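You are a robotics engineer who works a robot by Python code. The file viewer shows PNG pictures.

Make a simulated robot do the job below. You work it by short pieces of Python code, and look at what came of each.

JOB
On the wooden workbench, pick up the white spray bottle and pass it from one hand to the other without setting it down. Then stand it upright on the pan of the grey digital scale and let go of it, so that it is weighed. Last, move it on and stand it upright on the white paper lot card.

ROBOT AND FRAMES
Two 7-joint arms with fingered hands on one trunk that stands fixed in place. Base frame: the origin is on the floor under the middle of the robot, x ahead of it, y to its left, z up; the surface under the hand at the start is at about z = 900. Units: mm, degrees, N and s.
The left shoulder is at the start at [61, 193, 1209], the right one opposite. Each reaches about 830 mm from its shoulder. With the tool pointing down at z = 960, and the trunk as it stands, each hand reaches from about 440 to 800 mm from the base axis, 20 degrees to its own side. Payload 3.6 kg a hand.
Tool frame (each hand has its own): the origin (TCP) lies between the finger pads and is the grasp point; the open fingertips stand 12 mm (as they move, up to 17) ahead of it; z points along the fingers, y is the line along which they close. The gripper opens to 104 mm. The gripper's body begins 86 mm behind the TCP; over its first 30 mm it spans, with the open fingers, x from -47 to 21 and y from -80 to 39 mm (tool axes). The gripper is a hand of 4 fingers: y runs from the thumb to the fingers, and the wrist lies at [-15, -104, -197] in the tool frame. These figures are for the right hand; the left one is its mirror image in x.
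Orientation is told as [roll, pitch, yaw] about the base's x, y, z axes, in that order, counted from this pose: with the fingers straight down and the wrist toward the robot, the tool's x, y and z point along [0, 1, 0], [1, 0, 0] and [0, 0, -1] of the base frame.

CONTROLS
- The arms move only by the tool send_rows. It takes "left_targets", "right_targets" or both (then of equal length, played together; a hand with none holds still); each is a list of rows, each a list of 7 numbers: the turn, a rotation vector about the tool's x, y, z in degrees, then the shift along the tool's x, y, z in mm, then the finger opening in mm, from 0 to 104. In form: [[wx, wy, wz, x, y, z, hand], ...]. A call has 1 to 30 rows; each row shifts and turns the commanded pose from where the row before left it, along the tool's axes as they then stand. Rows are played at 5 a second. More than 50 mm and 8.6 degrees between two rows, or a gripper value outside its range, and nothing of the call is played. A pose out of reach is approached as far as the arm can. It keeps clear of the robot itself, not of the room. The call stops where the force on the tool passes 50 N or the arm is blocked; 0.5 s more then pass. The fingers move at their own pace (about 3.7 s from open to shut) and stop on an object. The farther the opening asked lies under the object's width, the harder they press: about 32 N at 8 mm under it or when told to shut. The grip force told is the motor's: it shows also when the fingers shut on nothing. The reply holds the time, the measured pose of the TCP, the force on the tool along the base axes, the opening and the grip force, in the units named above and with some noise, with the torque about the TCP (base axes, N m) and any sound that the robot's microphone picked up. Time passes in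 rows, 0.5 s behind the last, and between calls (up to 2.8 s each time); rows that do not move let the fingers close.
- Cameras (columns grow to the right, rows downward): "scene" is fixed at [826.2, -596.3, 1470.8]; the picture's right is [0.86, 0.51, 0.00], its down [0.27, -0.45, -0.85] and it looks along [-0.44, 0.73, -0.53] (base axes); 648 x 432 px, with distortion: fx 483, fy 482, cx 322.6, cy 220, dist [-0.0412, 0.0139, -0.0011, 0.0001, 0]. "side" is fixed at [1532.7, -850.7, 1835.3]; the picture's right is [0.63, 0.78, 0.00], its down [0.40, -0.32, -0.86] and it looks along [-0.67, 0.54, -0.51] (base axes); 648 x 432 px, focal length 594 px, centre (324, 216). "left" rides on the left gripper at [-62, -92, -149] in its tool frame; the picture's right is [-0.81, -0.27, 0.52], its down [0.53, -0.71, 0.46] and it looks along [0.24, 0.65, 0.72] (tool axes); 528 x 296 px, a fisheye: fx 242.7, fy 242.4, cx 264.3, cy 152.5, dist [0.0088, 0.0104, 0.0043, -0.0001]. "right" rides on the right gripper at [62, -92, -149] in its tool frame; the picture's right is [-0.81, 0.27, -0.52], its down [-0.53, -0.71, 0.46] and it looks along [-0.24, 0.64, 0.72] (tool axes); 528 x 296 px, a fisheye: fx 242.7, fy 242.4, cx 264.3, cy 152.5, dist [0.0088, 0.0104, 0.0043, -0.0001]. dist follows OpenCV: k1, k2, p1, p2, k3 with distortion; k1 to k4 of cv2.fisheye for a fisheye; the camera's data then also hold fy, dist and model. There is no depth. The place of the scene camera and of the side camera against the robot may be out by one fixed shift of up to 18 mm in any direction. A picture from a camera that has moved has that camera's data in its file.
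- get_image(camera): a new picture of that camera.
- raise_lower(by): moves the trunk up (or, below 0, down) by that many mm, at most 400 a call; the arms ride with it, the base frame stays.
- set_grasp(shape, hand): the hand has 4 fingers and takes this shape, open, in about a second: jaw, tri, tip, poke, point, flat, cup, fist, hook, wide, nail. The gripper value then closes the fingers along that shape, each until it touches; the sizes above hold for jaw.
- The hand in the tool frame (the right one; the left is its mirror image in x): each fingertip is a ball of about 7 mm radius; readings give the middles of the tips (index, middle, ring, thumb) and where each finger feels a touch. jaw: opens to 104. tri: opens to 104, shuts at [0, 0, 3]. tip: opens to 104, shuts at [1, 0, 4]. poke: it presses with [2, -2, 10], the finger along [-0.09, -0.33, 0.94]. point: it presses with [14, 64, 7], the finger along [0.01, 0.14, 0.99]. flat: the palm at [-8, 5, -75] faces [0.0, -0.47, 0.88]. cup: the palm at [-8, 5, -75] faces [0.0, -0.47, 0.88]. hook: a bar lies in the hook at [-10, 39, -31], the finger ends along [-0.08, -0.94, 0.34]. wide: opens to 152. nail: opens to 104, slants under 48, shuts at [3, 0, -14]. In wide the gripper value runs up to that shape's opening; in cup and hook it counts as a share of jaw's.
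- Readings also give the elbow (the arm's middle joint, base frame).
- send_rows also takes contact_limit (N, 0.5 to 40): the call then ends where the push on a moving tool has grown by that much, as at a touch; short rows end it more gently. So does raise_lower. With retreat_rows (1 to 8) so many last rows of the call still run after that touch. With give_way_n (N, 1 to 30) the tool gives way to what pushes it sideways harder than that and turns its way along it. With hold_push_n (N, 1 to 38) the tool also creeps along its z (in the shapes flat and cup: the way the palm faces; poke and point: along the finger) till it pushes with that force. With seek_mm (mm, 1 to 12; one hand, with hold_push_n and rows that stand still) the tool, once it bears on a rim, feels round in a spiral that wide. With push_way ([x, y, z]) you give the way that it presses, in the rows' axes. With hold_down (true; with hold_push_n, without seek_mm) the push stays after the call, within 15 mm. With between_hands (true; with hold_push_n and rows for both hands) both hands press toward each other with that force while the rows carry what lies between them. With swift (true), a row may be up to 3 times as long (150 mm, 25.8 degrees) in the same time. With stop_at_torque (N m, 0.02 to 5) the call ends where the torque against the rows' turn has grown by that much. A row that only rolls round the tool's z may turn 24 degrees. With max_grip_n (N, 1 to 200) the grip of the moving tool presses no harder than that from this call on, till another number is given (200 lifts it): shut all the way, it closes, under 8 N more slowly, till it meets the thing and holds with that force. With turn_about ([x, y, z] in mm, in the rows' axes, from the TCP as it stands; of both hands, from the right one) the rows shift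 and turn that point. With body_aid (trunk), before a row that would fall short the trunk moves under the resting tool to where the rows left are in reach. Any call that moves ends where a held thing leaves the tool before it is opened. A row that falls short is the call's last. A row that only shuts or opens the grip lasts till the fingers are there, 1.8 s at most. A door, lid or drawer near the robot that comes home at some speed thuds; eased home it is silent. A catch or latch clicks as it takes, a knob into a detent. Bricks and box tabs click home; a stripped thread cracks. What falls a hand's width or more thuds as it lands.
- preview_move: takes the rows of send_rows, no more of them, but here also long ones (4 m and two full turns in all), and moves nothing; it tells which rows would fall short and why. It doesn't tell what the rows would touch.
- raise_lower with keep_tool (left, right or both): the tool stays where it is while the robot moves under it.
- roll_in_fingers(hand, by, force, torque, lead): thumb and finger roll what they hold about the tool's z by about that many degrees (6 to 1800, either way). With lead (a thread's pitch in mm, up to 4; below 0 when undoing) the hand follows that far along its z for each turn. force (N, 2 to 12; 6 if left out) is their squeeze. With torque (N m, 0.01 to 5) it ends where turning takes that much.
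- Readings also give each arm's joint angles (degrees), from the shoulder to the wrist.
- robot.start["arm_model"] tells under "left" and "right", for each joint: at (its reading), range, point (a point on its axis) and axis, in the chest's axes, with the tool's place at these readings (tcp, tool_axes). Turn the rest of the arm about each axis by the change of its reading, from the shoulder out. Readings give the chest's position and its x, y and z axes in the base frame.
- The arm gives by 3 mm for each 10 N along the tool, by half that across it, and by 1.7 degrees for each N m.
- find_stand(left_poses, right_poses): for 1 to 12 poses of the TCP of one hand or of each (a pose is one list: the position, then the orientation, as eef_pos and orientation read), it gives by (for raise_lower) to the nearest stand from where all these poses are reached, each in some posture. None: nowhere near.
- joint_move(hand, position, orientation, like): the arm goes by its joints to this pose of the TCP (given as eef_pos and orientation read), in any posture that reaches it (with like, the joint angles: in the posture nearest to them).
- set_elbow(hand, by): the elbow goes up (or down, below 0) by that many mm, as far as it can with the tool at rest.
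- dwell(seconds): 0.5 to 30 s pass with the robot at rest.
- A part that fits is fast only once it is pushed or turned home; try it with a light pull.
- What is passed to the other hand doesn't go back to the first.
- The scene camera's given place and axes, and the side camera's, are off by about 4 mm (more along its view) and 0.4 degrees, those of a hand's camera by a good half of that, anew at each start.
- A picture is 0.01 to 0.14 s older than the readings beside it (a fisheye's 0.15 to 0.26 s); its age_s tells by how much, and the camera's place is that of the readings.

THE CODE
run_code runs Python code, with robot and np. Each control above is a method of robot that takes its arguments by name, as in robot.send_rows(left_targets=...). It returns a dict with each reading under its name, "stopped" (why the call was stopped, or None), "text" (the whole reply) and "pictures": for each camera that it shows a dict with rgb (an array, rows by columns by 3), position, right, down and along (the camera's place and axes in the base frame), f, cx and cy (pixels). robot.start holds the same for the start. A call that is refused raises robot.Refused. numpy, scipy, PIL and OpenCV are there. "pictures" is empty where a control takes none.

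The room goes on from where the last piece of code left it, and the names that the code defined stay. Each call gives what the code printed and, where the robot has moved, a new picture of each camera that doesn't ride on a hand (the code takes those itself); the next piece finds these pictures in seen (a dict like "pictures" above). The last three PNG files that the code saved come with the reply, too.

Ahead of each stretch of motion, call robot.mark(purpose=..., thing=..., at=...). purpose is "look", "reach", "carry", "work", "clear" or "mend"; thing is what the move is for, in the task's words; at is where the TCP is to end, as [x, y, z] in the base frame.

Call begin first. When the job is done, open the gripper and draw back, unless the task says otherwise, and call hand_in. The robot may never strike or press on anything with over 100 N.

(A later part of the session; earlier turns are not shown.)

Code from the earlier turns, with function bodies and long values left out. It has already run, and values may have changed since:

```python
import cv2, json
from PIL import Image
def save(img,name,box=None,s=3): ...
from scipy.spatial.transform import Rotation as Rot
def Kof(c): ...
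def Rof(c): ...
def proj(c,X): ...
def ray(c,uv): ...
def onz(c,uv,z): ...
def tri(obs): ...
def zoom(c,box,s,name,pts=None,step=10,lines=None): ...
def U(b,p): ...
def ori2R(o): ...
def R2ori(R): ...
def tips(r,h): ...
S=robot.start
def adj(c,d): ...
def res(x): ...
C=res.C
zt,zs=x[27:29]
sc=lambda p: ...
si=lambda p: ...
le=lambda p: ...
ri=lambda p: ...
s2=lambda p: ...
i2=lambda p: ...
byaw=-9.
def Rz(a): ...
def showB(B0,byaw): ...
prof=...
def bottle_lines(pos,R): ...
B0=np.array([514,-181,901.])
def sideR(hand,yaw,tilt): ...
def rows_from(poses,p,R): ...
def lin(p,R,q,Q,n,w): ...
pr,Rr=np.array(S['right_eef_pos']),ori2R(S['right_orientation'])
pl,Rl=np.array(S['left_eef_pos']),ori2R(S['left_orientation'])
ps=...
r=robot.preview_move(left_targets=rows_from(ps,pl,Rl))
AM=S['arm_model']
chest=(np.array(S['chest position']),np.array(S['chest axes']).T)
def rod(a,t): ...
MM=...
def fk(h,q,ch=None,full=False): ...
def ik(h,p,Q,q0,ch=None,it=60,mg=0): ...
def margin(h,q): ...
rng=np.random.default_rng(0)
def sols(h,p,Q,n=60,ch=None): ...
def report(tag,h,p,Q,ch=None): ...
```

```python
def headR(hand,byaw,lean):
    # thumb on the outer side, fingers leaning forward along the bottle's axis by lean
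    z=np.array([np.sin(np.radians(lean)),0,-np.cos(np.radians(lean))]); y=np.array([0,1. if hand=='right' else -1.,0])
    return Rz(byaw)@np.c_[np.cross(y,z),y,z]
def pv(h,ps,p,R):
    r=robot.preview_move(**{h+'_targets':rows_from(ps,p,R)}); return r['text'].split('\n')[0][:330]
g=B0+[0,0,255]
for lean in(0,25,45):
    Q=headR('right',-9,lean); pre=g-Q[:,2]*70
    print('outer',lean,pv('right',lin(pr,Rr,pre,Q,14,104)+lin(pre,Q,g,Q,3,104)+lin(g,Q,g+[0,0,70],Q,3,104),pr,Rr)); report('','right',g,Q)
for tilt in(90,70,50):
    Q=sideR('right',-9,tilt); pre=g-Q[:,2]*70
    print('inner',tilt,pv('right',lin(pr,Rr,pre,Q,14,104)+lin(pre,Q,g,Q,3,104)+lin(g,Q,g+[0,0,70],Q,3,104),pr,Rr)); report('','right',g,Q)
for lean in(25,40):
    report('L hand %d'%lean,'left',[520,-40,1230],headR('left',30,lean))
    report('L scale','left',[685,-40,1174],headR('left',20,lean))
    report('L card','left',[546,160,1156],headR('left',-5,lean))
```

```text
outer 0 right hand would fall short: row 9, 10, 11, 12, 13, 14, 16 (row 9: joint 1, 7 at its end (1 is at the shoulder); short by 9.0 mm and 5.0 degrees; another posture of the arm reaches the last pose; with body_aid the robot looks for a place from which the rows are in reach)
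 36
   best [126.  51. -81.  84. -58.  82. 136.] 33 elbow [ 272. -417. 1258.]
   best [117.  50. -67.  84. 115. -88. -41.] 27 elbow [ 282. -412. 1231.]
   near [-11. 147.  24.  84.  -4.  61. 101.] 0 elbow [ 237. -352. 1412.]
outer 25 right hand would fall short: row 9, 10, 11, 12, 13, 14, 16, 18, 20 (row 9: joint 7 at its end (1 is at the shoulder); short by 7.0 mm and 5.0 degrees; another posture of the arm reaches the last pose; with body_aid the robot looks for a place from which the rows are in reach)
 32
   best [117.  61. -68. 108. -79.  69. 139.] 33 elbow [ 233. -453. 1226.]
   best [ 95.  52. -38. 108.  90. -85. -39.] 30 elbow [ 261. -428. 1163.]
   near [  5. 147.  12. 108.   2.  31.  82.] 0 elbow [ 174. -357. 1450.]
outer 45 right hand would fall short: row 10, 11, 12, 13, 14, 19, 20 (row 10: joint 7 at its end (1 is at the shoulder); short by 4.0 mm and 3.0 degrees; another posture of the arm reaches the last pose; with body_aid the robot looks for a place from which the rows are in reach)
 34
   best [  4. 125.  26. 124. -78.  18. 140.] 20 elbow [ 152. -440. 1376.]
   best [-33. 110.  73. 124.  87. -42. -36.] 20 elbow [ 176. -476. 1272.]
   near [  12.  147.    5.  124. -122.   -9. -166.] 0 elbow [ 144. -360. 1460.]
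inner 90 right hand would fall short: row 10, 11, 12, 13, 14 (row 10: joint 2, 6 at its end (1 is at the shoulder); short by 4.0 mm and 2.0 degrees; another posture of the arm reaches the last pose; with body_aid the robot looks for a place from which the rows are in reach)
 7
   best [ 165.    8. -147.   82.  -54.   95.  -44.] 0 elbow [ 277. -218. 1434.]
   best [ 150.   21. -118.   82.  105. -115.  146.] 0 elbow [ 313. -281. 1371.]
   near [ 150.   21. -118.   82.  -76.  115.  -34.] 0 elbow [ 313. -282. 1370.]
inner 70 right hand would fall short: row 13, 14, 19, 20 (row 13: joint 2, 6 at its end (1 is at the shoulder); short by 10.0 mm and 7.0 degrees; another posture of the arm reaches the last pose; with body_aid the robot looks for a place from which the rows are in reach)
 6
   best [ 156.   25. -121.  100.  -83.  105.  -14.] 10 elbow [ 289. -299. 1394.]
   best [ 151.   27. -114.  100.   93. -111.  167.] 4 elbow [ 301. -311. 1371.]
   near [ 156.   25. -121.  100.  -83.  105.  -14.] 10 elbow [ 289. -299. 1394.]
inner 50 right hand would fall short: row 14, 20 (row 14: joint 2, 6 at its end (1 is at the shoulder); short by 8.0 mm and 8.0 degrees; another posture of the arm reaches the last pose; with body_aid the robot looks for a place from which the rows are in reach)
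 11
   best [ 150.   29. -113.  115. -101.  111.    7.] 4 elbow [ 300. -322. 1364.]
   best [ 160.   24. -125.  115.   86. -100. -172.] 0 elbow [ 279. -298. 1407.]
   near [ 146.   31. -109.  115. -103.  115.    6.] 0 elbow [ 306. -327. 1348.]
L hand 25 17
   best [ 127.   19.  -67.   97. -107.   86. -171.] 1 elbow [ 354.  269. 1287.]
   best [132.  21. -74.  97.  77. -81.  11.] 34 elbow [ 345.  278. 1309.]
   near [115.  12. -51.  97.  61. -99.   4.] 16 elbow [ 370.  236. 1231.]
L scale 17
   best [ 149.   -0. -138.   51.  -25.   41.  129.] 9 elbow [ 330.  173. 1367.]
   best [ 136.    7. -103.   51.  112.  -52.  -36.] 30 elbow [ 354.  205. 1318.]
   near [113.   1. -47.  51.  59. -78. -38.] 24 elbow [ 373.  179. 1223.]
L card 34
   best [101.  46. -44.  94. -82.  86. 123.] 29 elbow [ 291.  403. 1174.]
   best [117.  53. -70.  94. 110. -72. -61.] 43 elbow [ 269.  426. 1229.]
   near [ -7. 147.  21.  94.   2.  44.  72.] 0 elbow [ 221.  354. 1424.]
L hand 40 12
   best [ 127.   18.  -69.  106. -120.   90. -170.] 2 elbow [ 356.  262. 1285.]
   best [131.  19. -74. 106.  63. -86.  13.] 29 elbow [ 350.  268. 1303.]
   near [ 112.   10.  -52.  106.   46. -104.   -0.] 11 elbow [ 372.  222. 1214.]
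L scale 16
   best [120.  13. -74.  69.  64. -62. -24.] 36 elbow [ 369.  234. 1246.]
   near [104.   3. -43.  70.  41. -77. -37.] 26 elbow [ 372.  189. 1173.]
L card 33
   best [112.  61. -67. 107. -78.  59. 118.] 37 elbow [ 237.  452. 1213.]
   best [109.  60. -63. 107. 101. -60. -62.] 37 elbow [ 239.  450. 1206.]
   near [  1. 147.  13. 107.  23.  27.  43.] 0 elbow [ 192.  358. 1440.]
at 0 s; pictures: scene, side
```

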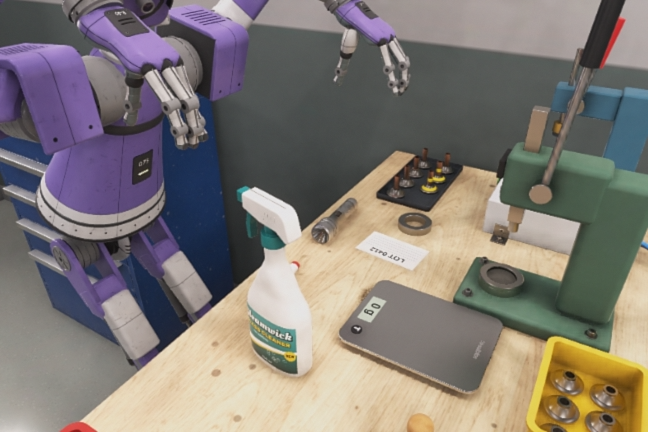

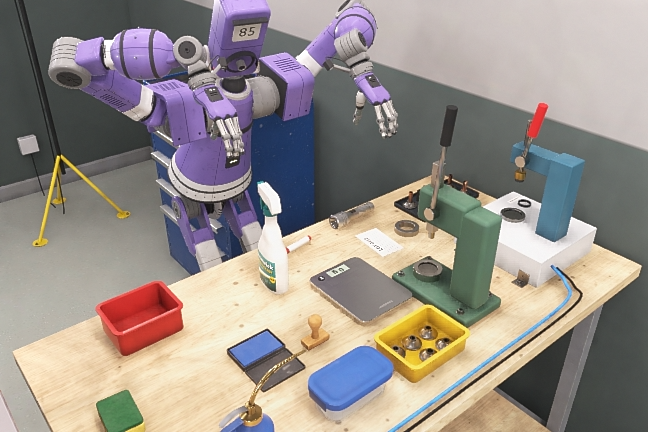

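```python
Rb=Rz(-9)
def onplane(c,uv,p0,n):
    v=ray(c,uv); return c['position']+v*((p0-c['position'])@n)/(v@n)
for p in [(103,110),(300,222),(330,250),(352,305),(375,415),(345,385),(305,338),(230,297),(165,250),(107,197)]:
    print(p,Rb.T@(onplane(*sc(p),B0+Rb@[0,-11.5,0],Rb[:,1])-B0))
print('edge',[onz(C['scene'],p,zt) for p in [(100,404),(240,287),(395,152)]])
print('flash',[onz(C['left'],p,zt+15) for p in [(403,250),(325,291)]],'ring',onz(C['left'],(299,222),zt+12),'pen',[onz(C['left'],p,zt+8) for p in [(497,166),(449,216)]])
def path(h,q0,q1,n=10):
    p0=fk(h,q0)[0];p1=fk(h,q1)[0]
    for s in np.linspace(0,1,n+1):
        p,Q,pts,_=fk(h,q0+(q1-q0)*s,full=True); d=p1-p0; u=np.clip((p-p0)@d/(d@d),0,1)
        print('  ',p.round(),'z',Q[:,2],'y',Q[:,1],'wrist',pts[5].round(),'elbow',pts[3].round(),'off',round(np.linalg.norm(p-p0-u*d)))
Q=headR('right',-9,20); g=B0+Rb@[-8,0,253]; pre=g-Q[:,2]*80
for like in ([110,58,-58,112,100,-75,-40],[-45,125,75,112,110,-65,-40]):
    q1,ok=ik('right',pre,Q,like); print(q1,ok); path('right',MM['right']['at'],q1)
    q2,ok=ik('right',g,Q,q1); print('grasp',q2,ok)
    q3,ok=ik('right',np.array([540,-90,1230.]),headR('right',-45,20),q2); print('hand',q3,ok)
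for tilt in (15,25):
    Q=sideR('left',-45,tilt); g=np.array([545,-95,1065.]); pre=g-Q[:,2]*110
    q1,ok=ik('left',pre,Q,[60,30,-55,127,1,-76,130]); print(q1,ok); path('left',MM['left']['at'],q1)
    report('card','left',[546,160,990],sideR('left',-12,tilt)); report('back','left',np.array([546,160,990])-80*sideR('left',-12,tilt)[:,2],sideR('left',-20,tilt))
```

```text
(103, 110) [-39.23 -11.5  270.64]
(300, 222) [ 17.68 -11.5  265.34]
(330, 250) [ 25.71 -11.5  261.99]
(352, 305) [ 31.09 -11.5  251.35]
(375, 415) [ 36.09 -11.5  227.13]
(345, 385) [ 27.96 -11.5  230.89]
(305, 338) [ 17.14 -11.5  237.71]
(230, 297) [ -4.47 -11.5  238.79]
(165, 250) [-23.57 -11.5  242.7 ]
(107, 197) [-40.72 -11.5  249.15]
edge [array([ 354.38, -382.97,  901.57]), array([360.15, -87.62, 901.57]), array([358.4 , 606.95, 901.57])]
flash [array([405.14, 112.72, 916.57]), array([402.34, 265.59, 916.57])] ring [550.59 264.11 913.57] pen [array([ 430.19, -120.55,  909.57]), array([412.06,  13.04, 909.57])]
[119.37  55.83 -55.24 104.02 106.17 -85.29 -33.39] True
   [ 368. -201. 1242.] z [ 0.  0. -1.] y [ 1. -0.  0.] wrist [ 264. -216. 1439.] elbow [  71. -430. 1412.] off 0
   [ 363. -148. 1291.] z [-0.01  0.6  -0.8 ] y [ 0.99 -0.08 -0.07] wrist [ 259. -269. 1447.] elbow [  48. -455. 1378.] off 73
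   [ 365. -132. 1387.] z [ 0.02  0.96 -0.27] y [ 0.98 -0.08 -0.19] wrist [ 255. -317. 1445.] elbow [  38. -476. 1339.] off 161
   [ 376. -176. 1489.] z [0.08 0.92 0.38] y [ 0.95  0.05 -0.32] wrist [ 257. -357. 1435.] elbow [  39. -491. 1300.] off 248
   [ 401. -266. 1552.] z [0.18 0.52 0.84] y [ 0.88  0.29 -0.37] wrist [ 268. -386. 1419.] elbow [  53. -501. 1263.] off 319
   [ 448. -359. 1552.] z [ 0.37 -0.02  0.93] y [ 0.78  0.55 -0.3 ] wrist [ 286. -401. 1403.] elbow [  77. -504. 1233.] off 357
   [ 510. -409. 1496.] z [ 0.63 -0.4   0.66] y [ 0.64  0.76 -0.15] wrist [ 312. -401. 1392.] elbow [ 109. -502. 1211.] off 352
   [ 563. -394. 1411.] z [ 0.85 -0.49  0.19] y [0.5  0.87 0.01] wrist [ 341. -387. 1387.] elbow [ 146. -493. 1201.] off 296
   [ 581. -325. 1327.] z [ 0.89 -0.33 -0.31] y [0.38 0.92 0.11] wrist [ 370. -359. 1391.] elbow [ 185. -479. 1203.] off 206
   [ 550. -239. 1264.] z [ 0.7  -0.12 -0.71] y [0.28 0.95 0.11] wrist [ 394. -319. 1402.] elbow [ 222. -460. 1217.] off 102
   [ 479. -175. 1229.] z [ 0.34 -0.05 -0.94] y [ 0.16  0.99 -0.  ] wrist [ 410. -270. 1420.] elbow [ 253. -437. 1242.] off 0
grasp [109.7   58.31 -58.05 105.84 101.29 -76.53 -38.83] True
hand [127.75  36.22 -67.57 100.28  77.38 -87.92  11.81] True
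[-31.46 119.82  86.09 103.99 119.95 -69.53 -40.25] True
   [ 368. -201. 1242.] z [ 0.  0. -1.] y [ 1. -0.  0.] wrist [ 264. -216. 1439.] elbow [  71. -430. 1412.] off 0
   [ 352. -104. 1262.] z [-0.15  0.48 -0.87] y [ 0.99  0.03 -0.15] wrist [ 278. -214. 1442.] elbow [  90. -432. 1408.] off 101
   [ 345.  -31. 1324.] z [-0.25  0.83 -0.49] y [ 0.94  0.09 -0.33] wrist [ 293. -213. 1444.] elbow [ 109. -433. 1403.] off 190
   [ 360.   -0. 1407.] z [-0.21  0.98  0.02] y [ 0.84  0.19 -0.51] wrist [ 307. -214. 1445.] elbow [ 126. -435. 1396.] off 260
   [ 404.  -12. 1481.] z [0.   0.88 0.48] y [ 0.68  0.35 -0.64] wrist [ 322. -217. 1445.] elbow [ 143. -436. 1387.] off 303
   [ 468.  -56. 1518.] z [0.34 0.59 0.73] y [ 0.49  0.55 -0.68] wrist [ 337. -221. 1444.] elbow [ 158. -438. 1376.] off 313
   [ 533. -112. 1504.] z [0.71 0.24 0.67] y [ 0.31  0.74 -0.6 ] wrist [ 352. -227. 1442.] elbow [ 172. -440. 1365.] off 288
   [ 577. -160. 1444.] z [ 0.95 -0.05  0.32] y [ 0.19  0.88 -0.44] wrist [ 367. -235. 1439.] elbow [ 184. -442. 1352.] off 237
   [ 584. -186. 1359.] z [ 0.97 -0.19 -0.18] y [ 0.14  0.96 -0.25] wrist [ 381. -245. 1434.] elbow [ 195. -444. 1338.] off 167
   [ 548. -187. 1279.] z [ 0.74 -0.17 -0.65] y [ 0.15  0.98 -0.09] wrist [ 396. -257. 1428.] elbow [ 204. -446. 1323.] off 86
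   [ 479. -175. 1229.] z [ 0.34 -0.05 -0.94] y [0.16 0.99 0.  ] wrist [ 410. -270. 1420.] elbow [ 211. -448. 1308.] off 0
grasp [-39.54 118.33  82.06 105.83 114.9  -60.59 -44.4 ] True
hand [-25.22 142.15  75.99 100.28  95.04 -64.77  13.38] True
[ 59.44  21.87 -60.26 140.12 -23.5  -93.19 134.1 ] True
   [ 456.  193. 1210.] z [ 0. -0. -1.] y [1. 0. 0.] wrist [ 351.  208. 1407.] elbow [ 142.  408. 1422.] off 0
   [ 466.  278. 1188.] z [ 0.07 -0.03 -1.  ] y [0.97 0.23 0.06] wrist [ 348.  275. 1377.] elbow [ 117.  450. 1379.] off 88
   [ 467.  341. 1149.] z [ 0.12 -0.07 -0.99] y [0.9  0.42 0.08] wrist [ 342.  324. 1334.] elbow [  99.  481. 1326.] off 160
   [ 465.  374. 1099.] z [ 0.18 -0.11 -0.98] y [0.82 0.56 0.08] wrist [ 337.  350. 1280.] elbow [  89.  500. 1266.] off 212
   [ 468.  377. 1047.] z [ 0.23 -0.16 -0.96] y [0.75 0.66 0.07] wrist [ 334.  351. 1225.] elbow [  90.  505. 1204.] off 245
   [ 477.  350. 1003.] z [ 0.3  -0.22 -0.93] y [0.7  0.71 0.06] wrist [ 334.  329. 1174.] elbow [ 101.  497. 1142.] off 260
   [490. 298. 975.] z [ 0.39 -0.28 -0.88] y [0.67 0.74 0.05] wrist [ 334.  286. 1136.] elbow [ 121.  475. 1086.] off 258
   [502. 227. 969.] z [ 0.48 -0.37 -0.8 ] y [0.65 0.76 0.04] wrist [ 330.  228. 1112.] elbow [ 149.  441. 1039.] off 231
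   [508. 144. 988.] z [ 0.58 -0.47 -0.67] y [0.66 0.75 0.04] wrist [ 318.  164. 1105.] elbow [ 181.  397. 1003.] off 176
   [ 499.   58. 1031.] z [ 0.65 -0.58 -0.49] y [0.67 0.74 0.02] wrist [ 295.  100. 1113.] elbow [213. 344. 981.] off 97
   [ 470.  -20. 1093.] z [ 0.68 -0.68 -0.26] y [ 0.71  0.71 -0.  ] wrist [ 259.   44. 1130.] elbow [244. 286. 972.] off 0
card 34
   best [ 39.  25. -41. 122. 137.  85. -35.] 22 elbow [157. 307. 933.]
   best [ 37.  22. -38. 122. -44. -83. 143.] 22 elbow [148. 296. 926.]
   near [ 37.  22. -38. 122. -44. -83. 143.] 22 elbow [148. 296. 926.]
back 24
   best [  96.   52. -114.  141.  161.  110.   10.] 3 elbow [ 261.  421. 1131.]
   best [ 10.   4. -14. 141. -39. -57. 112.] 3 elbow [ 11. 208. 900.]
   near [ 10.   4. -14. 141. -39. -57. 112.] 3 elbow [ 11. 208. 900.]
[  69.98   17.25  -58.02  139.07  -10.03 -107.18  127.6 ] True
   [ 456.  193. 1210.] z [ 0. -0. -1.] y [1. 0. 0.] wrist [ 351.  208. 1407.] elbow [ 142.  408. 1422.] off 0
   [ 461.  280. 1192.] z [ 0.06 -0.04 -1.  ] y [0.97 0.24 0.05] wrist [ 345.  277. 1383.] elbow [ 114.  451. 1378.] off 88
   [ 458.  342. 1157.] z [ 0.1  -0.08 -0.99] y [0.9  0.43 0.06] wrist [ 337.  327. 1344.] elbow [  94.  483. 1323.] off 158
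   [ 455.  374. 1109.] z [ 0.15 -0.14 -0.98] y [0.82 0.58 0.04] wrist [ 333.  353. 1295.] elbow [  86.  501. 1261.] off 207
   [ 459.  374. 1060.] z [ 0.19 -0.19 -0.96] y [0.74 0.67 0.01] wrist [ 334.  353. 1244.] elbow [  92.  505. 1196.] off 235
   [ 470.  346. 1019.] z [ 0.25 -0.25 -0.94] y [ 0.69  0.73 -0.01] wrist [ 339.  329. 1199.] elbow [ 110.  494. 1135.] off 245
   [486. 293. 994.] z [ 0.32 -0.31 -0.9 ] y [ 0.66  0.75 -0.02] wrist [ 345.  283. 1167.] elbow [ 139.  469. 1082.] off 239
   [502. 221. 991.] z [ 0.4  -0.37 -0.84] y [ 0.65  0.76 -0.03] wrist [ 345.  223. 1151.] elbow [ 176.  431. 1040.] off 215
   [ 510.  139. 1012.] z [ 0.49 -0.45 -0.74] y [ 0.66  0.75 -0.02] wrist [ 335.  156. 1150.] elbow [ 217.  382. 1013.] off 164
   [ 503.   54. 1054.] z [ 0.58 -0.54 -0.61] y [ 0.68  0.74 -0.01] wrist [ 311.   90. 1163.] elbow [ 256.  325. 1002.] off 91
   [ 475.  -24. 1111.] z [ 0.64 -0.64 -0.42] y [ 0.71  0.71 -0.  ] wrist [ 270.   33. 1181.] elbow [ 289.  262. 1006.] off 0
card 33
   best [ 45.  25. -41. 124. 147.  94. -45.] 17 elbow [181. 306. 942.]
   best [ 33.   7. -25. 124. -43. -80. 118.] 20 elbow [131. 218. 904.]
   near [ 38.  17. -33. 124. -38. -88. 127.] 20 elbow [157. 269. 920.]
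back 0
at 0 s; pictures: none, as the robot has not moved
```

```python
def dev(h,q0,q1,n=16):
    ps=np.array([fk(h,q0+(q1-q0)*s)[0] for s in np.linspace(0,1,n+1)]); d=ps[-1]-ps[0]
    u=np.clip((ps-ps[0])@d/(d@d),0,1)
    return round(np.linalg.norm(ps-ps[0]-u[:,None]*d,axis=1).max()), round(min(ps[0,2],ps[-1,2])-ps[:,2].min()), round(np.linalg.norm(np.diff(ps,axis=0),axis=1).sum())
def best(tag,h,p,Q,k=3,n=70):
    o=[q for q in sols(h,p,Q,n) if margin(h,q)>3]
    o=sorted(o,key=lambda q:dev(h,MM[h]['at'],q)[0]); print(tag,len(o))
    for q in o[:k]: print('   ',q.round(),'mg',round(margin(h,q)),dev(h,MM[h]['at'],q),'elbow',fk(h,q,full=True)[2][3].round())
    return o
for tilt in(15,30,45):
    Q=sideR('right',-9,tilt); g=B0+[0,0,90]; pre=g-Q[:,2]*85
    best('R body %d'%tilt,'right',pre,Q,5)
Q=headR('right',-9,15); best('R head','right',B0+[-8,0,253]-Q[:,2]*70,Q)
for p,yw in(([500,0,1290],20),([480,100,1290],30),([470,200,1270],40)):
    best('L head %s'%p,'left',p,headR('left',yw,25))
for p,yw in(([470,0,1110],-45),([480,100,1120],-45),([480,200,1120],-45)):
    best('L side %s'%p,'left',p,sideR('left',yw,25))
```

```text
R body 15 11
    [ 10. -15. -29. 132. -86. -72. 130.] mg 8 (138, 0, 473) elbow [ 10. -98. 914.]
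    [ 13.  -9. -31. 132. -83. -79. 130.] mg 12 (145, 0, 497) elbow [  25. -128.  904.]
    [ 14.  -7. -33. 132. -82. -82. 131.] mg 12 (147, 0, 504) elbow [  31. -138.  901.]
    [ 18.  -1. -36. 132. 100.  89. -48.] mg 12 (150, 0, 753) elbow [  51. -168.  896.]
    [ 23.   4. -40. 132. -77. -97. 133.] mg 12 (159, 0, 553) elbow [  74. -198.  896.]
R body 30 15
    [ 139.   12. -134.  135. -111.  112.   61.] mg 3 (115, 65, 515) elbow [ 350. -234. 1321.]
    [ 142.    9. -136.  135. -109.  108.   62.] mg 7 (127, 66, 537) elbow [ 346. -221. 1334.]
    [ 142.    9. -136.  135. -109.  107.   63.] mg 8 (130, 66, 542) elbow [ 345. -218. 1337.]
    [ 23. -18. -28. 135. -78. -90. 104.] mg 5 (159, 0, 582) elbow [ 80. -82. 916.]
    [ 23. -18. -28. 135. -77. -90. 104.] mg 5 (160, 0, 584) elbow [ 81. -84. 915.]
R body 45 8
    [ 141.   23. -123.  131. -106.  110.   36.] mg 5 (92, 41, 442) elbow [ 332. -293. 1329.]
    [ 140.   24. -121.  131. -107.  112.   36.] mg 3 (94, 41, 435) elbow [ 333. -298. 1321.]
    [ 146.   20. -127.  131. -103.  104.   38.] mg 11 (96, 41, 467) elbow [ 326. -279. 1350.]
    [ 140.   24. -122.  131.   74. -111. -144.] mg 4 (207, 14, 804) elbow [ 333. -296. 1323.]
    [ 141.   24. -122.  131.   74. -111. -144.] mg 4 (207, 15, 805) elbow [ 332. -295. 1325.]
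R head 24
    [  7. 143.  22.  98.  -9.  52. 103.] mg 4 (40, 0, 175) elbow [ 163. -369. 1446.]
    [  2. 136.  32.  98. -23.  54. 114.] mg 11 (44, 0, 189) elbow [ 172. -396. 1418.]
    [ -7. 129.  48.  98. -37.  59. 124.] mg 18 (51, 0, 204) elbow [ 188. -421. 1381.]
L head [500, 0, 1290] 4
    [124.  21. -50.  96.  78. -96.  -6.] mg 19 (182, 20, 627) elbow [ 353.  282. 1278.]
    [ 117.   13.  -38.   96.   68. -107.   -9.] mg 8 (193, 33, 662) elbow [ 367.  246. 1244.]
    [ 115.   11.  -35.   96.   66. -109.  -10.] mg 6 (196, 36, 671) elbow [ 369.  237. 1237.]
L head [480, 100, 1290] 12
    [-11. 137.  72. 106. 110. -63.  -5.] mg 10 (3, 0, 126) elbow [ 210.  388. 1404.]
    [-21. 135.  85. 106. 104. -70.  -2.] mg 12 (8, 0, 127) elbow [ 233.  393. 1377.]
    [-29. 135.  96. 106.  99. -76.  -1.] mg 12 (13, 0, 129) elbow [ 253.  393. 1354.]
L head [470, 200, 1270] 12
    [ 21. 140.  27. 113. 129. -44. -17.] mg 7 (6, 0, 64) elbow [ 102.  385. 1453.]
    [ 21. 139.  27. 113. 128. -44. -17.] mg 8 (6, 0, 64) elbow [ 102.  386. 1452.]
    [-18. 121.  81. 113. 100. -74.  -2.] mg 26 (17, 0, 75) elbow [ 188.  447. 1341.]
L side [470, 0, 1110] 0
L side [480, 100, 1120] 0
L side [480, 200, 1120] 0
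at 0 s; pictures: none, as the robot has not moved
```

```python
sS=lambda p:(C['scene'],np.array(p,float)); sI=lambda p:(C['side'],np.array(p,float))
print('tray pin',tri([sS((397,177)),i2((123,407))]), 'tray corner',onz(C['scene'],(377,194),zt+10),onz(C['scene'],(429,206),zt+10),onz(C['scene'],(463,166),zt+10))
print('blue press',tri([s2((353,247)),i2((531,221))]))
H=np.array([565,-105,901+60.]); hy=-42
QL=sideR('left',hy,15); gL=H+[0,0,88]; preL=gL-QL[:,2]*100
report('L pre','left',preL,QL); report('L grasp','left',gL,QL)
for lean in (10,20):
    q,ok=ik('right',B0+Rb@[-8,0,253],headR('right',-9,lean),[-15,125,55,98,-45,62,126]); print(q,ok)
    q,ok=ik('right',H+Rz(hy)@[-8,0,253],headR('right',hy,lean),q); print(q,ok)
cand=[]
q0=MM['left']['at']
for i in range(700):
    p=rng.uniform([480,20,1040],[600,200,1160]); yw=rng.uniform(-45,10); ti=rng.uniform(10,50)
    q,ok=ik('left',p,sideR('left',yw,ti),np.array([60,35,-45,115,0,-80,130])+rng.normal(0,1,7)*[25,15,20,5,15,10,10],it=30)
    if ok and margin('left',q)>12:
        d=dev('left',q0,q,10)
        cand.append((d,round(d[2]+np.linalg.norm(p-preL)),p.round(),round(yw),round(ti),q.round()))
print(len(cand))
for c in sorted(cand,key=lambda c:c[0][0]+3*max(0,c[0][1]-40))[:12]: print(c)
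```

```text
tray pin (array([462. , 369.4, 953.9]), [[-0.1, -1.0], [-0.1, 0.8]]) tray corner [428.71 337.42 911.57] [554.17 346.86 911.57] [557.63 594.96 911.57]
blue press (array([ 749.2,  420.5, 1201.5]), [[0.4, 2.3], [-0.1, -1.7]])
L pre 35
   best [ 49.  11. -53. 132. 148.  85. -55.] 12 elbow [207. 229. 934.]
   best [ 75.  23. -76. 132. -21. -98. 151.] 12 elbow [ 295.  287. 1023.]
   near [ 22. -19. -33. 132. -37. -60.  89.] 4 elbow [ 74.  77. 918.]
L grasp 23
   best [ 52.  -1. -50. 108. 144.  72. -52.] 20 elbow [222. 163. 942.]
   best [ 53.  -0. -51. 108. -35. -73. 129.] 23 elbow [227. 168. 944.]
   near [ 53.  -1. -51. 108. -35. -73. 129.] 22 elbow [226. 167. 944.]
[-21.52 127.15  54.92  96.64 -42.12  58.13 124.58] True
[-14.12 147.    51.25  90.98 -53.89  48.1  172.  ] False
[-17.54 123.04  52.94 105.81 -51.32  49.54 127.23] True
[-10.41 147.    48.21  95.6  -60.28  44.27 172.  ] False
98
((192, 12, 464), 698, array([ 569.,  181., 1077.]), -41, 27, array([ 64.,  58., -43., 130.,  13., -68., 135.]))
((196, 22, 491), 716, array([ 581.,  166., 1060.]), -39, 11, array([ 39.,  37., -23., 125.,  -9., -54., 130.]))
((197, 7, 478), 732, array([ 585.,  197., 1083.]), -45, 41, array([ 84.,  60., -55., 122.,  33., -71., 121.]))
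((203, 37, 479), 716, array([ 561.,  180., 1132.]), -37, 42, array([  73.,   39.,  -28.,  128.,   24., -102.,  108.]))
((207, 33, 508), 717, array([ 559.,  158., 1059.]), -34, 19, array([ 46.,  40., -32., 132.,  -8., -72., 132.]))
((208, 12, 507), 735, array([ 579.,  171., 1075.]), -43, 38, array([ 84.,  57., -59., 125.,  26., -74., 129.]))
((210, 36, 535), 715, array([ 571.,  121., 1098.]), -44, 34, array([ 73.,  43., -43., 128.,  18., -85., 122.]))
((211, 26, 520), 710, array([ 544.,  143., 1076.]), -41, 46, array([ 84.,  49., -55., 130.,  28., -94., 126.]))
((212, 37, 534), 712, array([ 574.,  118., 1087.]), -43, 23, array([ 61.,  42., -38., 129.,   6., -74., 127.]))
((215, 31, 517), 740, array([ 561.,  172., 1074.]), -32, 36, array([ 66.,  43., -39., 130.,  10., -94., 125.]))
((216, 26, 525), 764, array([ 585.,  181., 1075.]), -32, 31, array([ 68.,  48., -44., 126.,  10., -84., 132.]))
((219, 39, 556), 760, array([ 586.,  137., 1112.]), -44, 46, array([ 78.,  36., -36., 120.,  25., -97., 105.]))
at 0 s; pictures: none, as the robot has not moved
```

```python
def handpts(h):
    sph=[([6,59,3],9),([-11,59,4],9),([-28,60,0],9),([0,-60,2],9),([10,65,-25],12),([-30,65,-25],12),([15,55,-55],12),([-35,55,-55],12),([12,30,-85],14),([-35,30,-85],14),([0,-58,-30],12),([0,-45,-70],18),([-10,-10,-105],38),([-12,-55,-145],42),([-15,-104,-197],50),([62,-92,-149],25)]
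    c=np.array([s[0] for s in sph],float); r=np.array([s[1] for s in sph],float)
    if h=='left': c[:,0]*=-1
    return c,r
BP=np.vstack([np.vstack([np.linspace(l[i],l[i+1],4) for i in range(len(l)-1)]) if len(l)<20 else l for l in bottle_lines(B0,Rb)])
def clear(h,p,Q,BP=BP):
    c,r=handpts(h); w=c@Q.T+p
    return round((np.linalg.norm(w[:,None]-BP[None],axis=2).min(1)-r).min()), round((w[:,2]-r).min()-901)
def path(h,q0,q1,n=10):
    for s in np.linspace(0,1,n+1):
        p,Q,pts,_=fk(h,q0+(q1-q0)*s,full=True)
        print('  ',p.round(),'z',Q[:,2],'y',Q[:,1],'wrist',pts[5].round(),'elbow',pts[3].round(),clear(h,p,Q))
q0=MM['right']['at']
for p,yw,ti in (([425,-175,1015],-5,15),([420,-230,1030],10,15)):
    q1,ok=ik('right',np.array(p,float),sideR('right',yw,ti),[23,8,-40,132,-77,-97,133]); print(q1,ok,dev('right',q0,q1)); path('right',q0,q1)
Q=sideR('right',-9,15); report('grasp','right',B0+[0,0,88],Q)
```

```text
[ 21.04   9.29 -40.23 136.81 -72.94 -95.5  133.07] True (144, 0, 520)
   [ 368. -201. 1242.] z [ 0.  0. -1.] y [ 1. -0.  0.] wrist [ 264. -216. 1439.] elbow [  71. -430. 1412.] (69, 328)
   [ 402. -165. 1240.] z [ 0.06  0.61 -0.79] y [ 0.96 -0.25 -0.12] wrist [ 286. -271. 1399.] elbow [  78. -468. 1356.] (42, 306)
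   [ 434. -149. 1260.] z [ 0.18  0.95 -0.25] y [ 0.85 -0.28 -0.45] wrist [ 303. -310. 1344.] elbow [  84. -493. 1293.] (30, 298)
   [ 463. -164. 1280.] z [0.34 0.87 0.34] y [ 0.68  0.02 -0.73] wrist [ 315. -332. 1280.] elbow [  88. -504. 1226.] (21, 288)
   [ 487. -200. 1281.] z [0.53 0.46 0.71] y [ 0.5   0.52 -0.7 ] wrist [ 320. -333. 1213.] elbow [  90. -500. 1158.] (24, 262)
   [ 503. -238. 1253.] z [ 0.7  -0.06  0.71] y [ 0.35  0.9  -0.27] wrist [ 319. -315. 1150.] elbow [  90. -481. 1092.] (7, 199)
   [ 509. -262. 1202.] z [ 0.82 -0.4   0.41] y [0.26 0.9  0.36] wrist [ 312. -279. 1097.] elbow [  87. -449. 1032.] (5, 130)
   [ 504. -263. 1143.] z [ 0.88 -0.47  0.02] y [0.22 0.45 0.86] wrist [ 300. -230. 1057.] elbow [  83. -405.  980.] (7, 104)
   [ 488. -244. 1090.] z [ 0.92 -0.32 -0.25] y [ 0.18 -0.22  0.96] wrist [ 283. -172. 1036.] elbow [  78. -351.  939.] (25, 86)
   [ 462. -212. 1047.] z [ 0.94 -0.14 -0.31] y [ 0.08 -0.79  0.6 ] wrist [ 263. -111. 1034.] elbow [  71. -290.  911.] (1, 83)
   [ 425. -175. 1015.] z [ 0.96 -0.08 -0.26] y [-0.09 -1.   -0.  ] wrist [ 240.  -54. 1052.] elbow [  64. -224.  897.] (50, 78)
[ 10.21  23.1  -22.77 144.   -52.24 -75.48 136.25] False (115, 0, 468)
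   [ 368. -201. 1242.] z [ 0.  0. -1.] y [ 1. -0.  0.] wrist [ 264. -216. 1439.] elbow [  71. -430. 1412.] (69, 328)
   [ 391. -158. 1233.] z [ 0.02  0.59 -0.81] y [ 0.96 -0.24 -0.16] wrist [ 283. -261. 1400.] elbow [  80. -464. 1363.] (36, 298)
   [ 415. -135. 1247.] z [ 0.12  0.94 -0.32] y [ 0.82 -0.27 -0.51] wrist [ 298. -295. 1351.] elbow [  87. -488. 1308.] (19, 284)
   [ 440. -139. 1266.] z [0.31 0.92 0.24] y [ 0.58  0.01 -0.81] wrist [ 306. -316. 1296.] elbow [  89. -501. 1249.] (19, 277)
   [ 465. -167. 1270.] z [0.56 0.58 0.59] y [ 0.32  0.5  -0.8 ] wrist [ 309. -323. 1238.] elbow [  88. -504. 1189.] (11, 278)
   [ 485. -202. 1249.] z [0.79 0.13 0.6 ] y [ 0.14  0.91 -0.38] wrist [ 305. -317. 1183.] elbow [  82. -494. 1130.] (4, 226)
   [ 495. -231. 1208.] z [ 0.93 -0.18  0.31] y [0.1  0.96 0.26] wrist [ 295. -299. 1132.] elbow [  73. -474. 1073.] (11, 154)
   [ 494. -245. 1156.] z [ 0.97 -0.23 -0.06] y [0.18 0.56 0.81] wrist [ 282. -270. 1091.] elbow [  61. -444. 1022.] (16, 127)
   [ 484. -246. 1104.] z [ 0.95 -0.08 -0.29] y [ 0.28 -0.11  0.95] wrist [ 265. -234. 1061.] elbow [  46. -404.  979.] (40, 111)
   [ 466. -238. 1057.] z [ 0.94  0.1  -0.32] y [ 0.29 -0.72  0.63] wrist [ 247. -193. 1044.] elbow [  31. -357.  944.] (12, 93)
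   [ 438. -226. 1012.] z [ 0.96  0.14 -0.23] y [ 0.15 -0.99  0.02] wrist [ 229. -151. 1040.] elbow [  15. -304.  920.] (25, 76)
grasp 34
   best [ 31.   3. -31. 117. 111.  89. -41.] 26 elbow [ 121. -193.  901.]
   best [ 31.   3. -31. 117. -68. -89. 139.] 26 elbow [ 121. -193.  901.]
   near [ 20. -23. -14. 117.  97.  60. -49.] 0 elbow [ 68. -64. 923.]
at 0 s; pictures: none, as the robot has not moved
```

```python
def ikc(h,p,Q,q,ch=None,n=25):
    # IK, then slide along the null space toward the largest joint margin
    q,ok=ik(h,np.array(p,float),Q,q,ch); rg=MM[h]['rg']
    cost=lambda q:np.sum(np.exp(-(q-rg[:,0])/10)+np.exp(-(rg[:,1]-q)/10))
    if not ok: return q,ok
    for k in range(n):
        a,A,pts,axs=fk(h,q,ch,True); J=np.vstack([np.cross(axs,a-pts).T/300,axs.T]); N=np.linalg.svd(J)[2][-1]
        c=[ik(h,np.array(p,float),Q,q+s*3*N,ch,10) for s in(1,-1)]; c=[x for x,o in c if o and cost(x)<cost(q)]
        if not c: break
        q=min(c,key=cost)
    return q,True
def armclear(h,q,BP=BP,ch=None):
    pts=fk(h,q,ch,True)[2]; f=pts[5]+(pts[4]-pts[5])*np.linspace(0,1.45,15)[:,None]
    return round(np.linalg.norm(f[:,None]-BP[None],axis=2).min())
def chain(h,q,L):
    for tag,p,Q in L:
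        q,ok=ikc(h,p,Q,q); pts=fk(h,q,full=True)[2]; print('  ',tag,np.round(p),q.round(),ok,'mg',round(margin(h,q)),'elb',pts[3].round(),'wr',pts[5].round(),'axis-bottle',armclear(h,q))
    return q
for tilt in(35,45):
    Q=sideR('right',-9,tilt); g=B0+[0,0,82]; H=np.array([540,-60,961.]); QH=sideR('right',35,tilt)
    print(tilt)
    chain('right',[146,20,-127,131,-103,104,38],[('pre',g-Q[:,2]*85,Q),('g',g,Q),('lift',g+[0,0,50],Q),('mid',(g+H+[0,0,132])/2,sideR('right',13,tilt)),('H',H+[0,0,82],QH),('back',H+[0,0,82]-QH[:,2]*100,QH),('away',[440,-230,1130],sideR('right',45,tilt))])
for p,yw,ti in (([455,-172,1043],-9,45),([400,-190,1100],0,45),([400,-220,1120],15,50),([385,-250,1150],30,55)):
    q1,ok=ikc('right',np.array(p,float),sideR('right',yw,ti),[146,20,-127,131,-103,104,38]); print(q1,ok,dev('right',q0,q1)); path('right',q0,q1)
```

```text
35
   pre [ 445. -170. 1032.] [ 145.   10. -136.  134. -107.  103.   56.] True mg 10 elb [ 339. -228. 1348.] wr [ 293.  -40. 1133.] axis-bottle 153
   g [ 514. -181.  983.] [ 132.   17. -136.  119. -122.  104.   44.] True mg 11 elb [ 357. -262. 1282.] wr [ 362.  -51. 1084.] axis-bottle 88
   lift [ 514. -181. 1033.] [ 140.   18. -134.  122. -117.  103.   40.] True mg 12 elb [ 342. -269. 1324.] wr [ 362.  -51. 1134.] axis-bottle 108
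   mid [ 527. -120. 1038.] [ 137.   23. -129.  128. -136.  100.   26.] True mg 15 elb [ 341. -293. 1306.] wr [ 338.  -57. 1139.] axis-bottle 117
   H [ 540.  -60. 1043.] [ 134.   29. -125.  129. -152.   86.   10.] True mg 12 elb [ 334. -322. 1290.] wr [ 341.  -72. 1144.] axis-bottle 114
   back [ 473. -107. 1100.] [ 144.   41. -121.  144. -144.   91.    4.] False mg 0 elb [ 288. -378. 1319.] wr [ 289. -112. 1204.] axis-bottle 175
   away [ 440 -230 1130] [ 162.   93. -128.  144. -132.   58.  -53.] False mg 0 elb [  78. -505. 1201.] wr [ 276. -297. 1241.] axis-bottle 229
45
   pre [ 455. -172. 1043.] [ 148.   18. -131.  131. -103.  100.   39.] True mg 13 elb [ 325. -265. 1360.] wr [ 323.  -45. 1172.] axis-bottle 152
   g [ 514. -181.  983.] [ 134.   20. -131.  117. -117.  100.   32.] True mg 15 elb [ 350. -281. 1290.] wr [ 382.  -54. 1112.] axis-bottle 84
   lift [ 514. -181. 1033.] [ 142.   22. -130.  120. -111.  101.   28.] True mg 14 elb [ 334. -286. 1328.] wr [ 382.  -54. 1162.] axis-bottle 104
   mid [ 527. -120. 1038.] [ 138.   25. -124.  125. -127.   97.   14.] True mg 18 elb [ 335. -302. 1312.] wr [ 357.  -52. 1167.] axis-bottle 116
   H [ 540.  -60. 1043.] [ 132.   30. -117.  126. -141.   87.   -5.] True mg 18 elb [ 333. -327. 1283.] wr [ 357.  -61. 1172.] axis-bottle 111
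   back [ 482. -101. 1114.] [ 142.   42. -110.  141. -130.   93.   -9.] True mg 3 elb [ 286. -381. 1315.] wr [ 299. -101. 1243.] axis-bottle 181
   away [ 440 -230 1130] [ 150.   86. -111.  144. -124.   70.  -55.] False mg 0 elb [ 108. -501. 1230.] wr [ 281. -272. 1269.] axis-bottle 224
[ 147.71   17.65 -131.14  130.9  -102.69  100.34   39.34] True (111, 42, 496)
   [ 368. -201. 1242.] z [ 0.  0. -1.] y [ 1. -0.  0.] wrist [ 264. -216. 1439.] elbow [  71. -430. 1412.] (69, 328)
   [ 373. -253. 1224.] z [ 0.02  0.3  -0.95] y [ 0.93 -0.36 -0.09] wrist [ 265. -287. 1418.] elbow [  47. -468. 1357.] (94, 301)
   [ 379. -273. 1190.] z [ 0.07  0.55 -0.83] y [ 0.78 -0.55 -0.3 ] wrist [ 274. -333. 1378.] elbow [  47. -493. 1296.] (113, 249)
   [ 391. -261. 1149.] z [ 0.1   0.72 -0.69] y [ 0.61 -0.6  -0.53] wrist [ 295. -345. 1333.] elbow [  72. -504. 1239.] (104, 194)
   [ 403. -221. 1111.] z [ 0.1   0.81 -0.58] y [ 0.43 -0.56 -0.7 ] wrist [ 324. -324. 1293.] elbow [ 116. -500. 1197.] (73, 147)
   [ 408. -167. 1078.] z [ 0.08  0.83 -0.56] y [ 0.27 -0.56 -0.79] wrist [ 349. -273. 1266.] elbow [ 172. -483. 1175.] (33, 114)
   [ 405. -116. 1050.] z [ 0.07  0.78 -0.62] y [ 0.14 -0.62 -0.77] wrist [ 362. -207. 1250.] elbow [ 230. -454. 1178.] (31, 89)
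   [ 399.  -86. 1023.] z [ 0.1   0.66 -0.74] y [ 0.06 -0.75 -0.66] wrist [ 359. -138. 1237.] elbow [ 281. -415. 1203.] (37, 70)
   [ 401.  -86. 1003.] z [ 0.21  0.45 -0.86] y [ 0.01 -0.89 -0.46] wrist [ 344.  -82. 1219.] elbow [ 316. -368. 1247.] (47, 60)
   [ 421. -118. 1004.] z [ 0.43  0.18 -0.88] y [-0.05 -0.97 -0.22] wrist [ 328.  -49. 1195.] elbow [ 332. -318. 1302.] (30, 69)
   [ 455. -172. 1043.] z [ 0.7  -0.11 -0.71] y [-0.16 -0.99 -0.  ] wrist [ 323.  -45. 1172.] elbow [ 325. -266. 1359.] (41, 113)
[ 154.43   28.78 -121.48  144.    -99.97  107.23   31.43] False (82, 38, 388)
   [ 368. -201. 1242.] z [ 0.  0. -1.] y [ 1. -0.  0.] wrist [ 264. -216. 1439.] elbow [  71. -430. 1412.] (69, 328)
   [ 365. -250. 1226.] z [ 0.02  0.25 -0.97] y [ 0.94 -0.34 -0.07] wrist [ 257. -278. 1420.] elbow [  44. -465. 1362.] (96, 305)
   [ 365. -269. 1197.] z [ 0.07  0.48 -0.88] y [ 0.81 -0.54 -0.23] wrist [ 258. -318. 1388.] elbow [  39. -489. 1307.] (115, 262)
   [ 370. -260. 1164.] z [ 0.1   0.64 -0.76] y [ 0.67 -0.61 -0.43] wrist [ 270. -330. 1352.] elbow [  58. -502. 1255.] (112, 215)
   [ 377. -229. 1135.] z [ 0.11  0.74 -0.67] y [ 0.53 -0.61 -0.59] wrist [ 288. -315. 1321.] elbow [  96. -503. 1215.] (90, 177)
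   [ 381. -186. 1111.] z [ 0.1   0.77 -0.64] y [ 0.41 -0.61 -0.68] wrist [ 306. -276. 1301.] elbow [ 146. -493. 1195.] (69, 150)
   [ 381. -146. 1091.] z [ 0.1   0.73 -0.67] y [ 0.31 -0.67 -0.68] wrist [ 315. -223. 1290.] elbow [ 200. -472. 1198.] (60, 132)
   [ 378. -120. 1074.] z [ 0.14  0.63 -0.76] y [ 0.24 -0.77 -0.6 ] wrist [ 311. -166. 1283.] elbow [ 248. -443. 1224.] (63, 121)
   [ 381. -118. 1064.] z [ 0.26  0.46 -0.85] y [ 0.18 -0.89 -0.43] wrist [ 297. -117. 1271.] elbow [ 282. -406. 1267.] (63, 119)
   [ 394. -140. 1069.] z [ 0.46  0.23 -0.86] y [ 0.1  -0.97 -0.21] wrist [ 280.  -84. 1253.] elbow [ 296. -365. 1322.] (63, 133)
   [ 413. -182. 1102.] z [ 0.69 -0.03 -0.72] y [-0.03 -1.    0.01] wrist [ 269.  -72. 1233.] elbow [ 289. -320. 1380.] (65, 173)
[ 163.74   48.53 -123.28  144.   -106.59   98.12   -4.03] False (85, 23, 325)
   [ 368. -201. 1242.] z [ 0.  0. -1.] y [ 1. -0.  0.] wrist [ 264. -216. 1439.] elbow [  71. -430. 1412.] (69, 328)
   [ 366. -253. 1234.] z [ 0.04  0.19 -0.98] y [ 0.95 -0.3  -0.02] wrist [ 254. -273. 1426.] elbow [  39. -459. 1371.] (101, 317)
   [ 365. -282. 1212.] z [ 0.1   0.37 -0.92] y [ 0.86 -0.5  -0.11] wrist [ 249. -314. 1401.] elbow [  26. -482. 1323.] (126, 286)
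   [ 370. -285. 1185.] z [ 0.14  0.52 -0.84] y [ 0.76 -0.6  -0.24] wrist [ 254. -333. 1370.] elbow [  33. -497. 1277.] (131, 248)
   [ 380. -268. 1160.] z [ 0.16  0.62 -0.77] y [ 0.68 -0.64 -0.37] wrist [ 267. -330. 1343.] elbow [  59. -504. 1240.] (116, 213)
   [ 391. -237. 1140.] z [ 0.17  0.67 -0.72] y [ 0.61 -0.65 -0.46] wrist [ 283. -307. 1323.] elbow [  97. -503. 1219.] (89, 188)
   [ 399. -203. 1125.] z [ 0.17  0.67 -0.72] y [ 0.55 -0.67 -0.5 ] wrist [ 296. -270. 1312.] elbow [ 140. -495. 1217.] (59, 171)
   [ 405. -177. 1114.] z [ 0.2   0.62 -0.76] y [ 0.5  -0.73 -0.47] wrist [ 302. -227. 1305.] elbow [ 180. -480. 1234.] (41, 163)
   [ 412. -167. 1108.] z [ 0.27  0.51 -0.81] y [ 0.44 -0.82 -0.37] wrist [ 299. -187. 1300.] elbow [ 210. -460. 1269.] (36, 163)
   [ 421. -179. 1111.] z [ 0.4   0.35 -0.85] y [ 0.36 -0.91 -0.21] wrist [ 292. -156. 1292.] elbow [ 224. -436. 1316.] (45, 174)
   [ 432. -213. 1131.] z [ 0.57  0.14 -0.81] y [ 0.22 -0.98 -0.01] wrist [ 285. -141. 1283.] elbow [ 219. -410. 1369.] (40, 203)
[ 170.     74.03 -116.36  144.   -104.31   94.59  -44.54] False (87, 11, 251)
   [ 368. -201. 1242.] z [ 0.  0. -1.] y [ 1. -0.  0.] wrist [ 264. -216. 1439.] elbow [  71. -430. 1412.] (69, 328)
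   [ 364. -255. 1242.] z [ 0.05  0.11 -0.99] y [ 0.97 -0.25  0.03] wrist [ 248. -265. 1433.] elbow [  33. -452. 1382.] (106, 328)
   [ 358. -292. 1231.] z [ 0.11  0.23 -0.97] y [ 0.9  -0.44  0.  ] wrist [ 235. -305. 1418.] elbow [   9. -470. 1344.] (142, 314)
   [ 356. -311. 1214.] z [ 0.17  0.34 -0.92] y [ 0.83 -0.56 -0.06] wrist [ 229. -332. 1397.] elbow [   2. -485. 1304.] (160, 289)
   [ 360. -313. 1194.] z [ 0.2   0.44 -0.88] y [ 0.76 -0.63 -0.14] wrist [ 231. -344. 1374.] elbow [   9. -495. 1268.] (162, 263)
   [ 369. -302. 1177.] z [ 0.22  0.51 -0.83] y [ 0.72 -0.66 -0.21] wrist [ 240. -341. 1355.] elbow [  29. -502. 1240.] (148, 240)
   [ 380. -283. 1165.] z [ 0.24  0.54 -0.81] y [ 0.69 -0.68 -0.25] wrist [ 251. -326. 1342.] elbow [  56. -505. 1225.] (126, 225)
   [ 391. -264. 1158.] z [ 0.25  0.54 -0.8 ] y [ 0.66 -0.7  -0.26] wrist [ 261. -303. 1336.] elbow [  85. -504. 1224.] (106, 217)
   [ 400. -249. 1156.] z [ 0.29  0.49 -0.82] y [ 0.63 -0.74 -0.23] wrist [ 267. -276. 1334.] elbow [ 111. -500. 1237.] (90, 217)
   [ 407. -245. 1158.] z [ 0.34  0.42 -0.84] y [ 0.58 -0.8  -0.16] wrist [ 268. -250. 1333.] elbow [ 128. -493. 1261.] (78, 224)
   [ 413. -255. 1167.] z [ 0.43  0.3  -0.85] y [ 0.5  -0.87 -0.05] wrist [ 265. -230. 1333.] elbow [ 134. -485. 1293.] (69, 239)
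at 0 s; pictures: none, as the robot has not moved
```

```python
L=[]
for h in('right','left'):
    pts=fk(h,MM[h]['at'],full=True)[2]; L.append(np.vstack([pts,fk(h,MM[h]['at'])[0]]))
    for s in(0,.4,.8,1.2):
        c=pts[5]+(pts[4]-pts[5])*s; t=np.linspace(0,2*np.pi,30)
        L.append(c+50*(np.cos(t)[:,None]*C['side']['right']+np.sin(t)[:,None]*C['side']['down']))
zoom(C['side'],(30,0,420,200),4,'a.png',lines=L)
cand=[]
for i in range(250):
    p=rng.uniform([400,-200,1020],[450,-120,1110]); yw=rng.uniform(-20,0); ti=rng.uniform(42,60)
    q,ok=ikc('right',p,sideR('right',yw,ti),[148,20,-129,133,-102,101,38],n=5)
    if ok and margin('right',q)>7:
        d=dev('right',q0,q,10); cl=min(clear('right',*fk('right',q0+(q-q0)*s))[0] for s in np.linspace(.3,1,15))
        cand.append((cl,d,p.round(),round(yw),round(ti),q.round()))
for c in sorted([c for c in cand if c[1][1]<38],key=lambda c:-c[0])[:10]: print(c)
```

```text
(57, (87, 27, 392), array([ 410., -193., 1091.]), -8, 59, array([ 156.,   31., -123.,  136.,  -89.,  103.,   21.]))
(56, (101, 31, 432), array([ 406., -178., 1078.]), -14, 55, array([ 155.,   22., -124.,  134.,  -85.,  102.,   33.]))
(55, (108, 31, 468), array([ 403., -162., 1057.]), -13, 52, array([ 152.,   17., -126.,  135.,  -88.,  100.,   41.]))
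(55, (94, 27, 418), array([ 408., -185., 1074.]), -11, 59, array([ 154.,   26., -124.,  135.,  -87.,  102.,   27.]))
(54, (105, 32, 466), array([ 409., -169., 1050.]), -10, 51, array([ 150.,   19., -127.,  137.,  -94.,  101.,   41.]))
(53, (95, 33, 403), array([ 412., -185., 1103.]), -14, 54, array([ 157.,   26., -122.,  133.,  -85.,  105.,   29.]))
(53, (88, 30, 398), array([ 403., -158., 1109.]), -9, 52, array([ 157.,   22., -119.,  136.,  -85.,  105.,   31.]))
(53, (92, 32, 404), array([ 409., -169., 1105.]), -9, 51, array([ 157.,   23., -121.,  137.,  -88.,  104.,   32.]))
(52, (100, 33, 419), array([ 408., -183., 1095.]), -20, 57, array([ 156.,   23., -123.,  129.,  -80.,  104.,   31.]))
(51, (95, 32, 429), array([ 423., -173., 1078.]), -8, 52, array([ 154.,   23., -124.,  135.,  -93.,  102.,   31.]))
at 0 s; pictures: a.png
```

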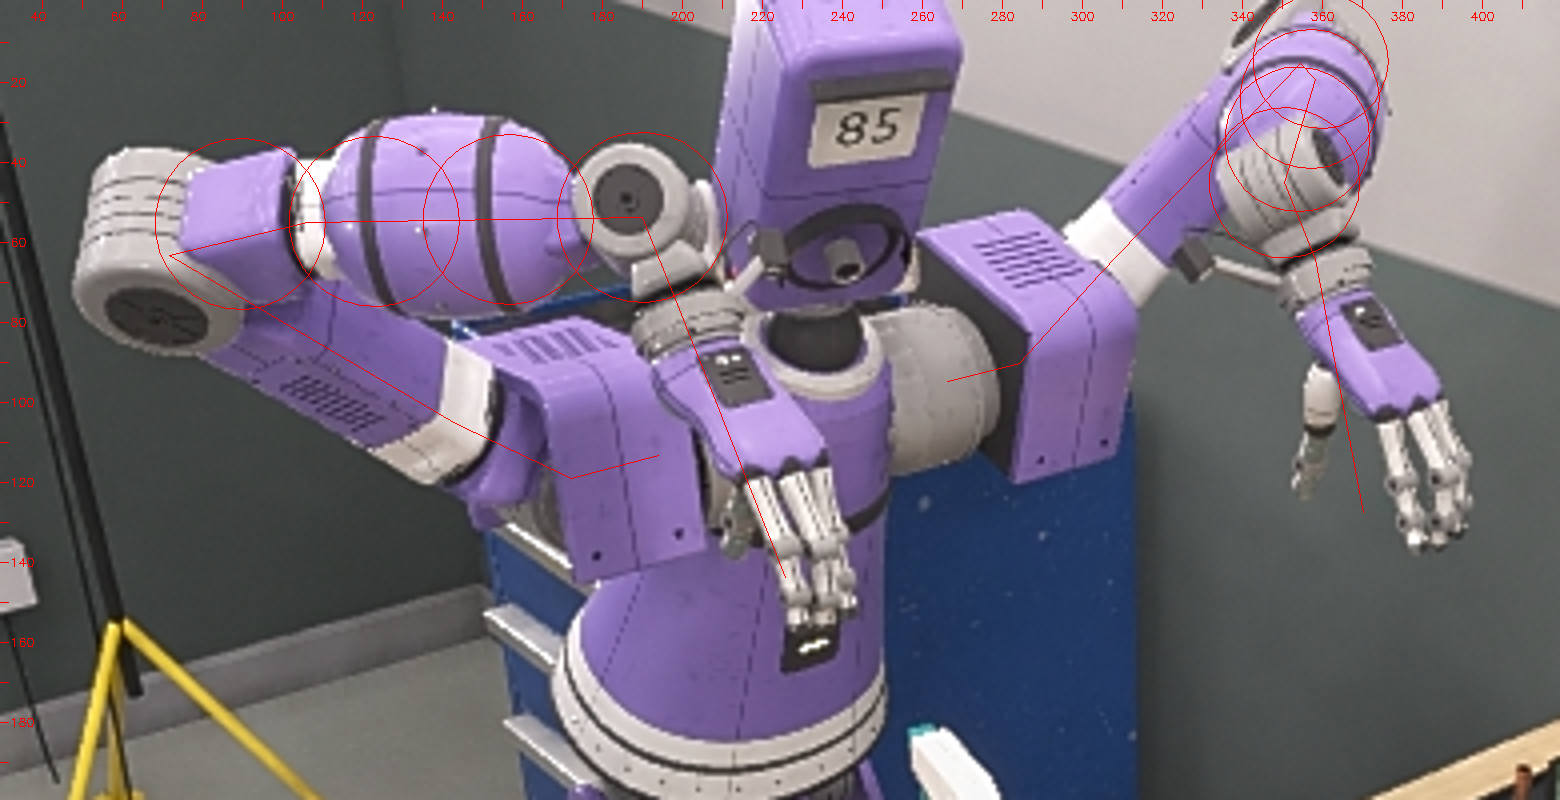

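```python
def family(h,p,Q,q,ch=None):
    q,ok=ikc(h,p,Q,q,ch); out=[q]
    if not ok: return []
    for sg in(1,-1):
        c=q.copy(); Np=None
        for k in range(40):
            a,A,pts,axs=fk(h,c,ch,True); J=np.vstack([np.cross(axs,a-pts).T/300,axs.T]); N=np.linalg.svd(J)[2][-1]
            N=N*np.sign(N[0])*sg if Np is None else N*np.sign(N@Np); Np=N
            c,ok=ik(h,np.array(p,float),Q,c+4*N,ch,10)
            if not ok or margin(h,c)<2: break
            out.append(c.copy())
    return sorted(out,key=lambda q:q[0])
for dz in(0,90):
  ch=(chest[0]+[0,0,dz],chest[1])
  for tilt in(35,45,52):
    for s,hh in((-8,97),):
        F=family('right',B0+Rb@[s,0,hh],sideR('right',-9,tilt),[134,20,-131,117,-117,100,32],ch)
        print(dz,tilt,[(F[i].round().astype(int).tolist(),armclear('right',F[i],ch=ch)-60) for i in (0,len(F)//2,-1)],clear('right',B0+Rb@[s,0,hh],sideR('right',-9,tilt)))
```

```text
0 35 [([127, 23, -127, 122, -127, 113, 39], 31), ([136, 16, -136, 122, -119, 103, 45], 39), ([142, 9, -143, 122, -114, 94, 49], 51)] (22, 65)
0 45 [([126, 27, -119, 120, -122, 112, 26], 26), ([139, 19, -134, 120, -112, 98, 34], 37), ([148, 8, -145, 120, -105, 84, 38], 54)] (22, 68)
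0 52 [([124, 30, -113, 117, -119, 113, 17], 18), ([139, 21, -131, 117, -108, 97, 25], 30), ([150, 10, -144, 117, -99, 81, 28], 49)] (10, 71)
90 35 [([111, 22, -126, 112, -140, 113, 39], 29), ([119, 16, -136, 112, -131, 105, 47], 31), ([124, 9, -144, 112, -124, 98, 53], 39)] (22, 65)
90 45 [([108, 27, -116, 112, -138, 113, 25], 26), ([120, 20, -131, 112, -126, 102, 35], 28), ([129, 10, -143, 112, -117, 91, 42], 41)] (22, 68)
90 52 [([107, 29, -111, 111, -134, 112, 17], 19), ([122, 21, -129, 111, -121, 99, 28], 24), ([132, 11, -143, 111, -111, 85, 34], 40)] (10, 71)
at 0 s; pictures: none, as the robot has not moved
```

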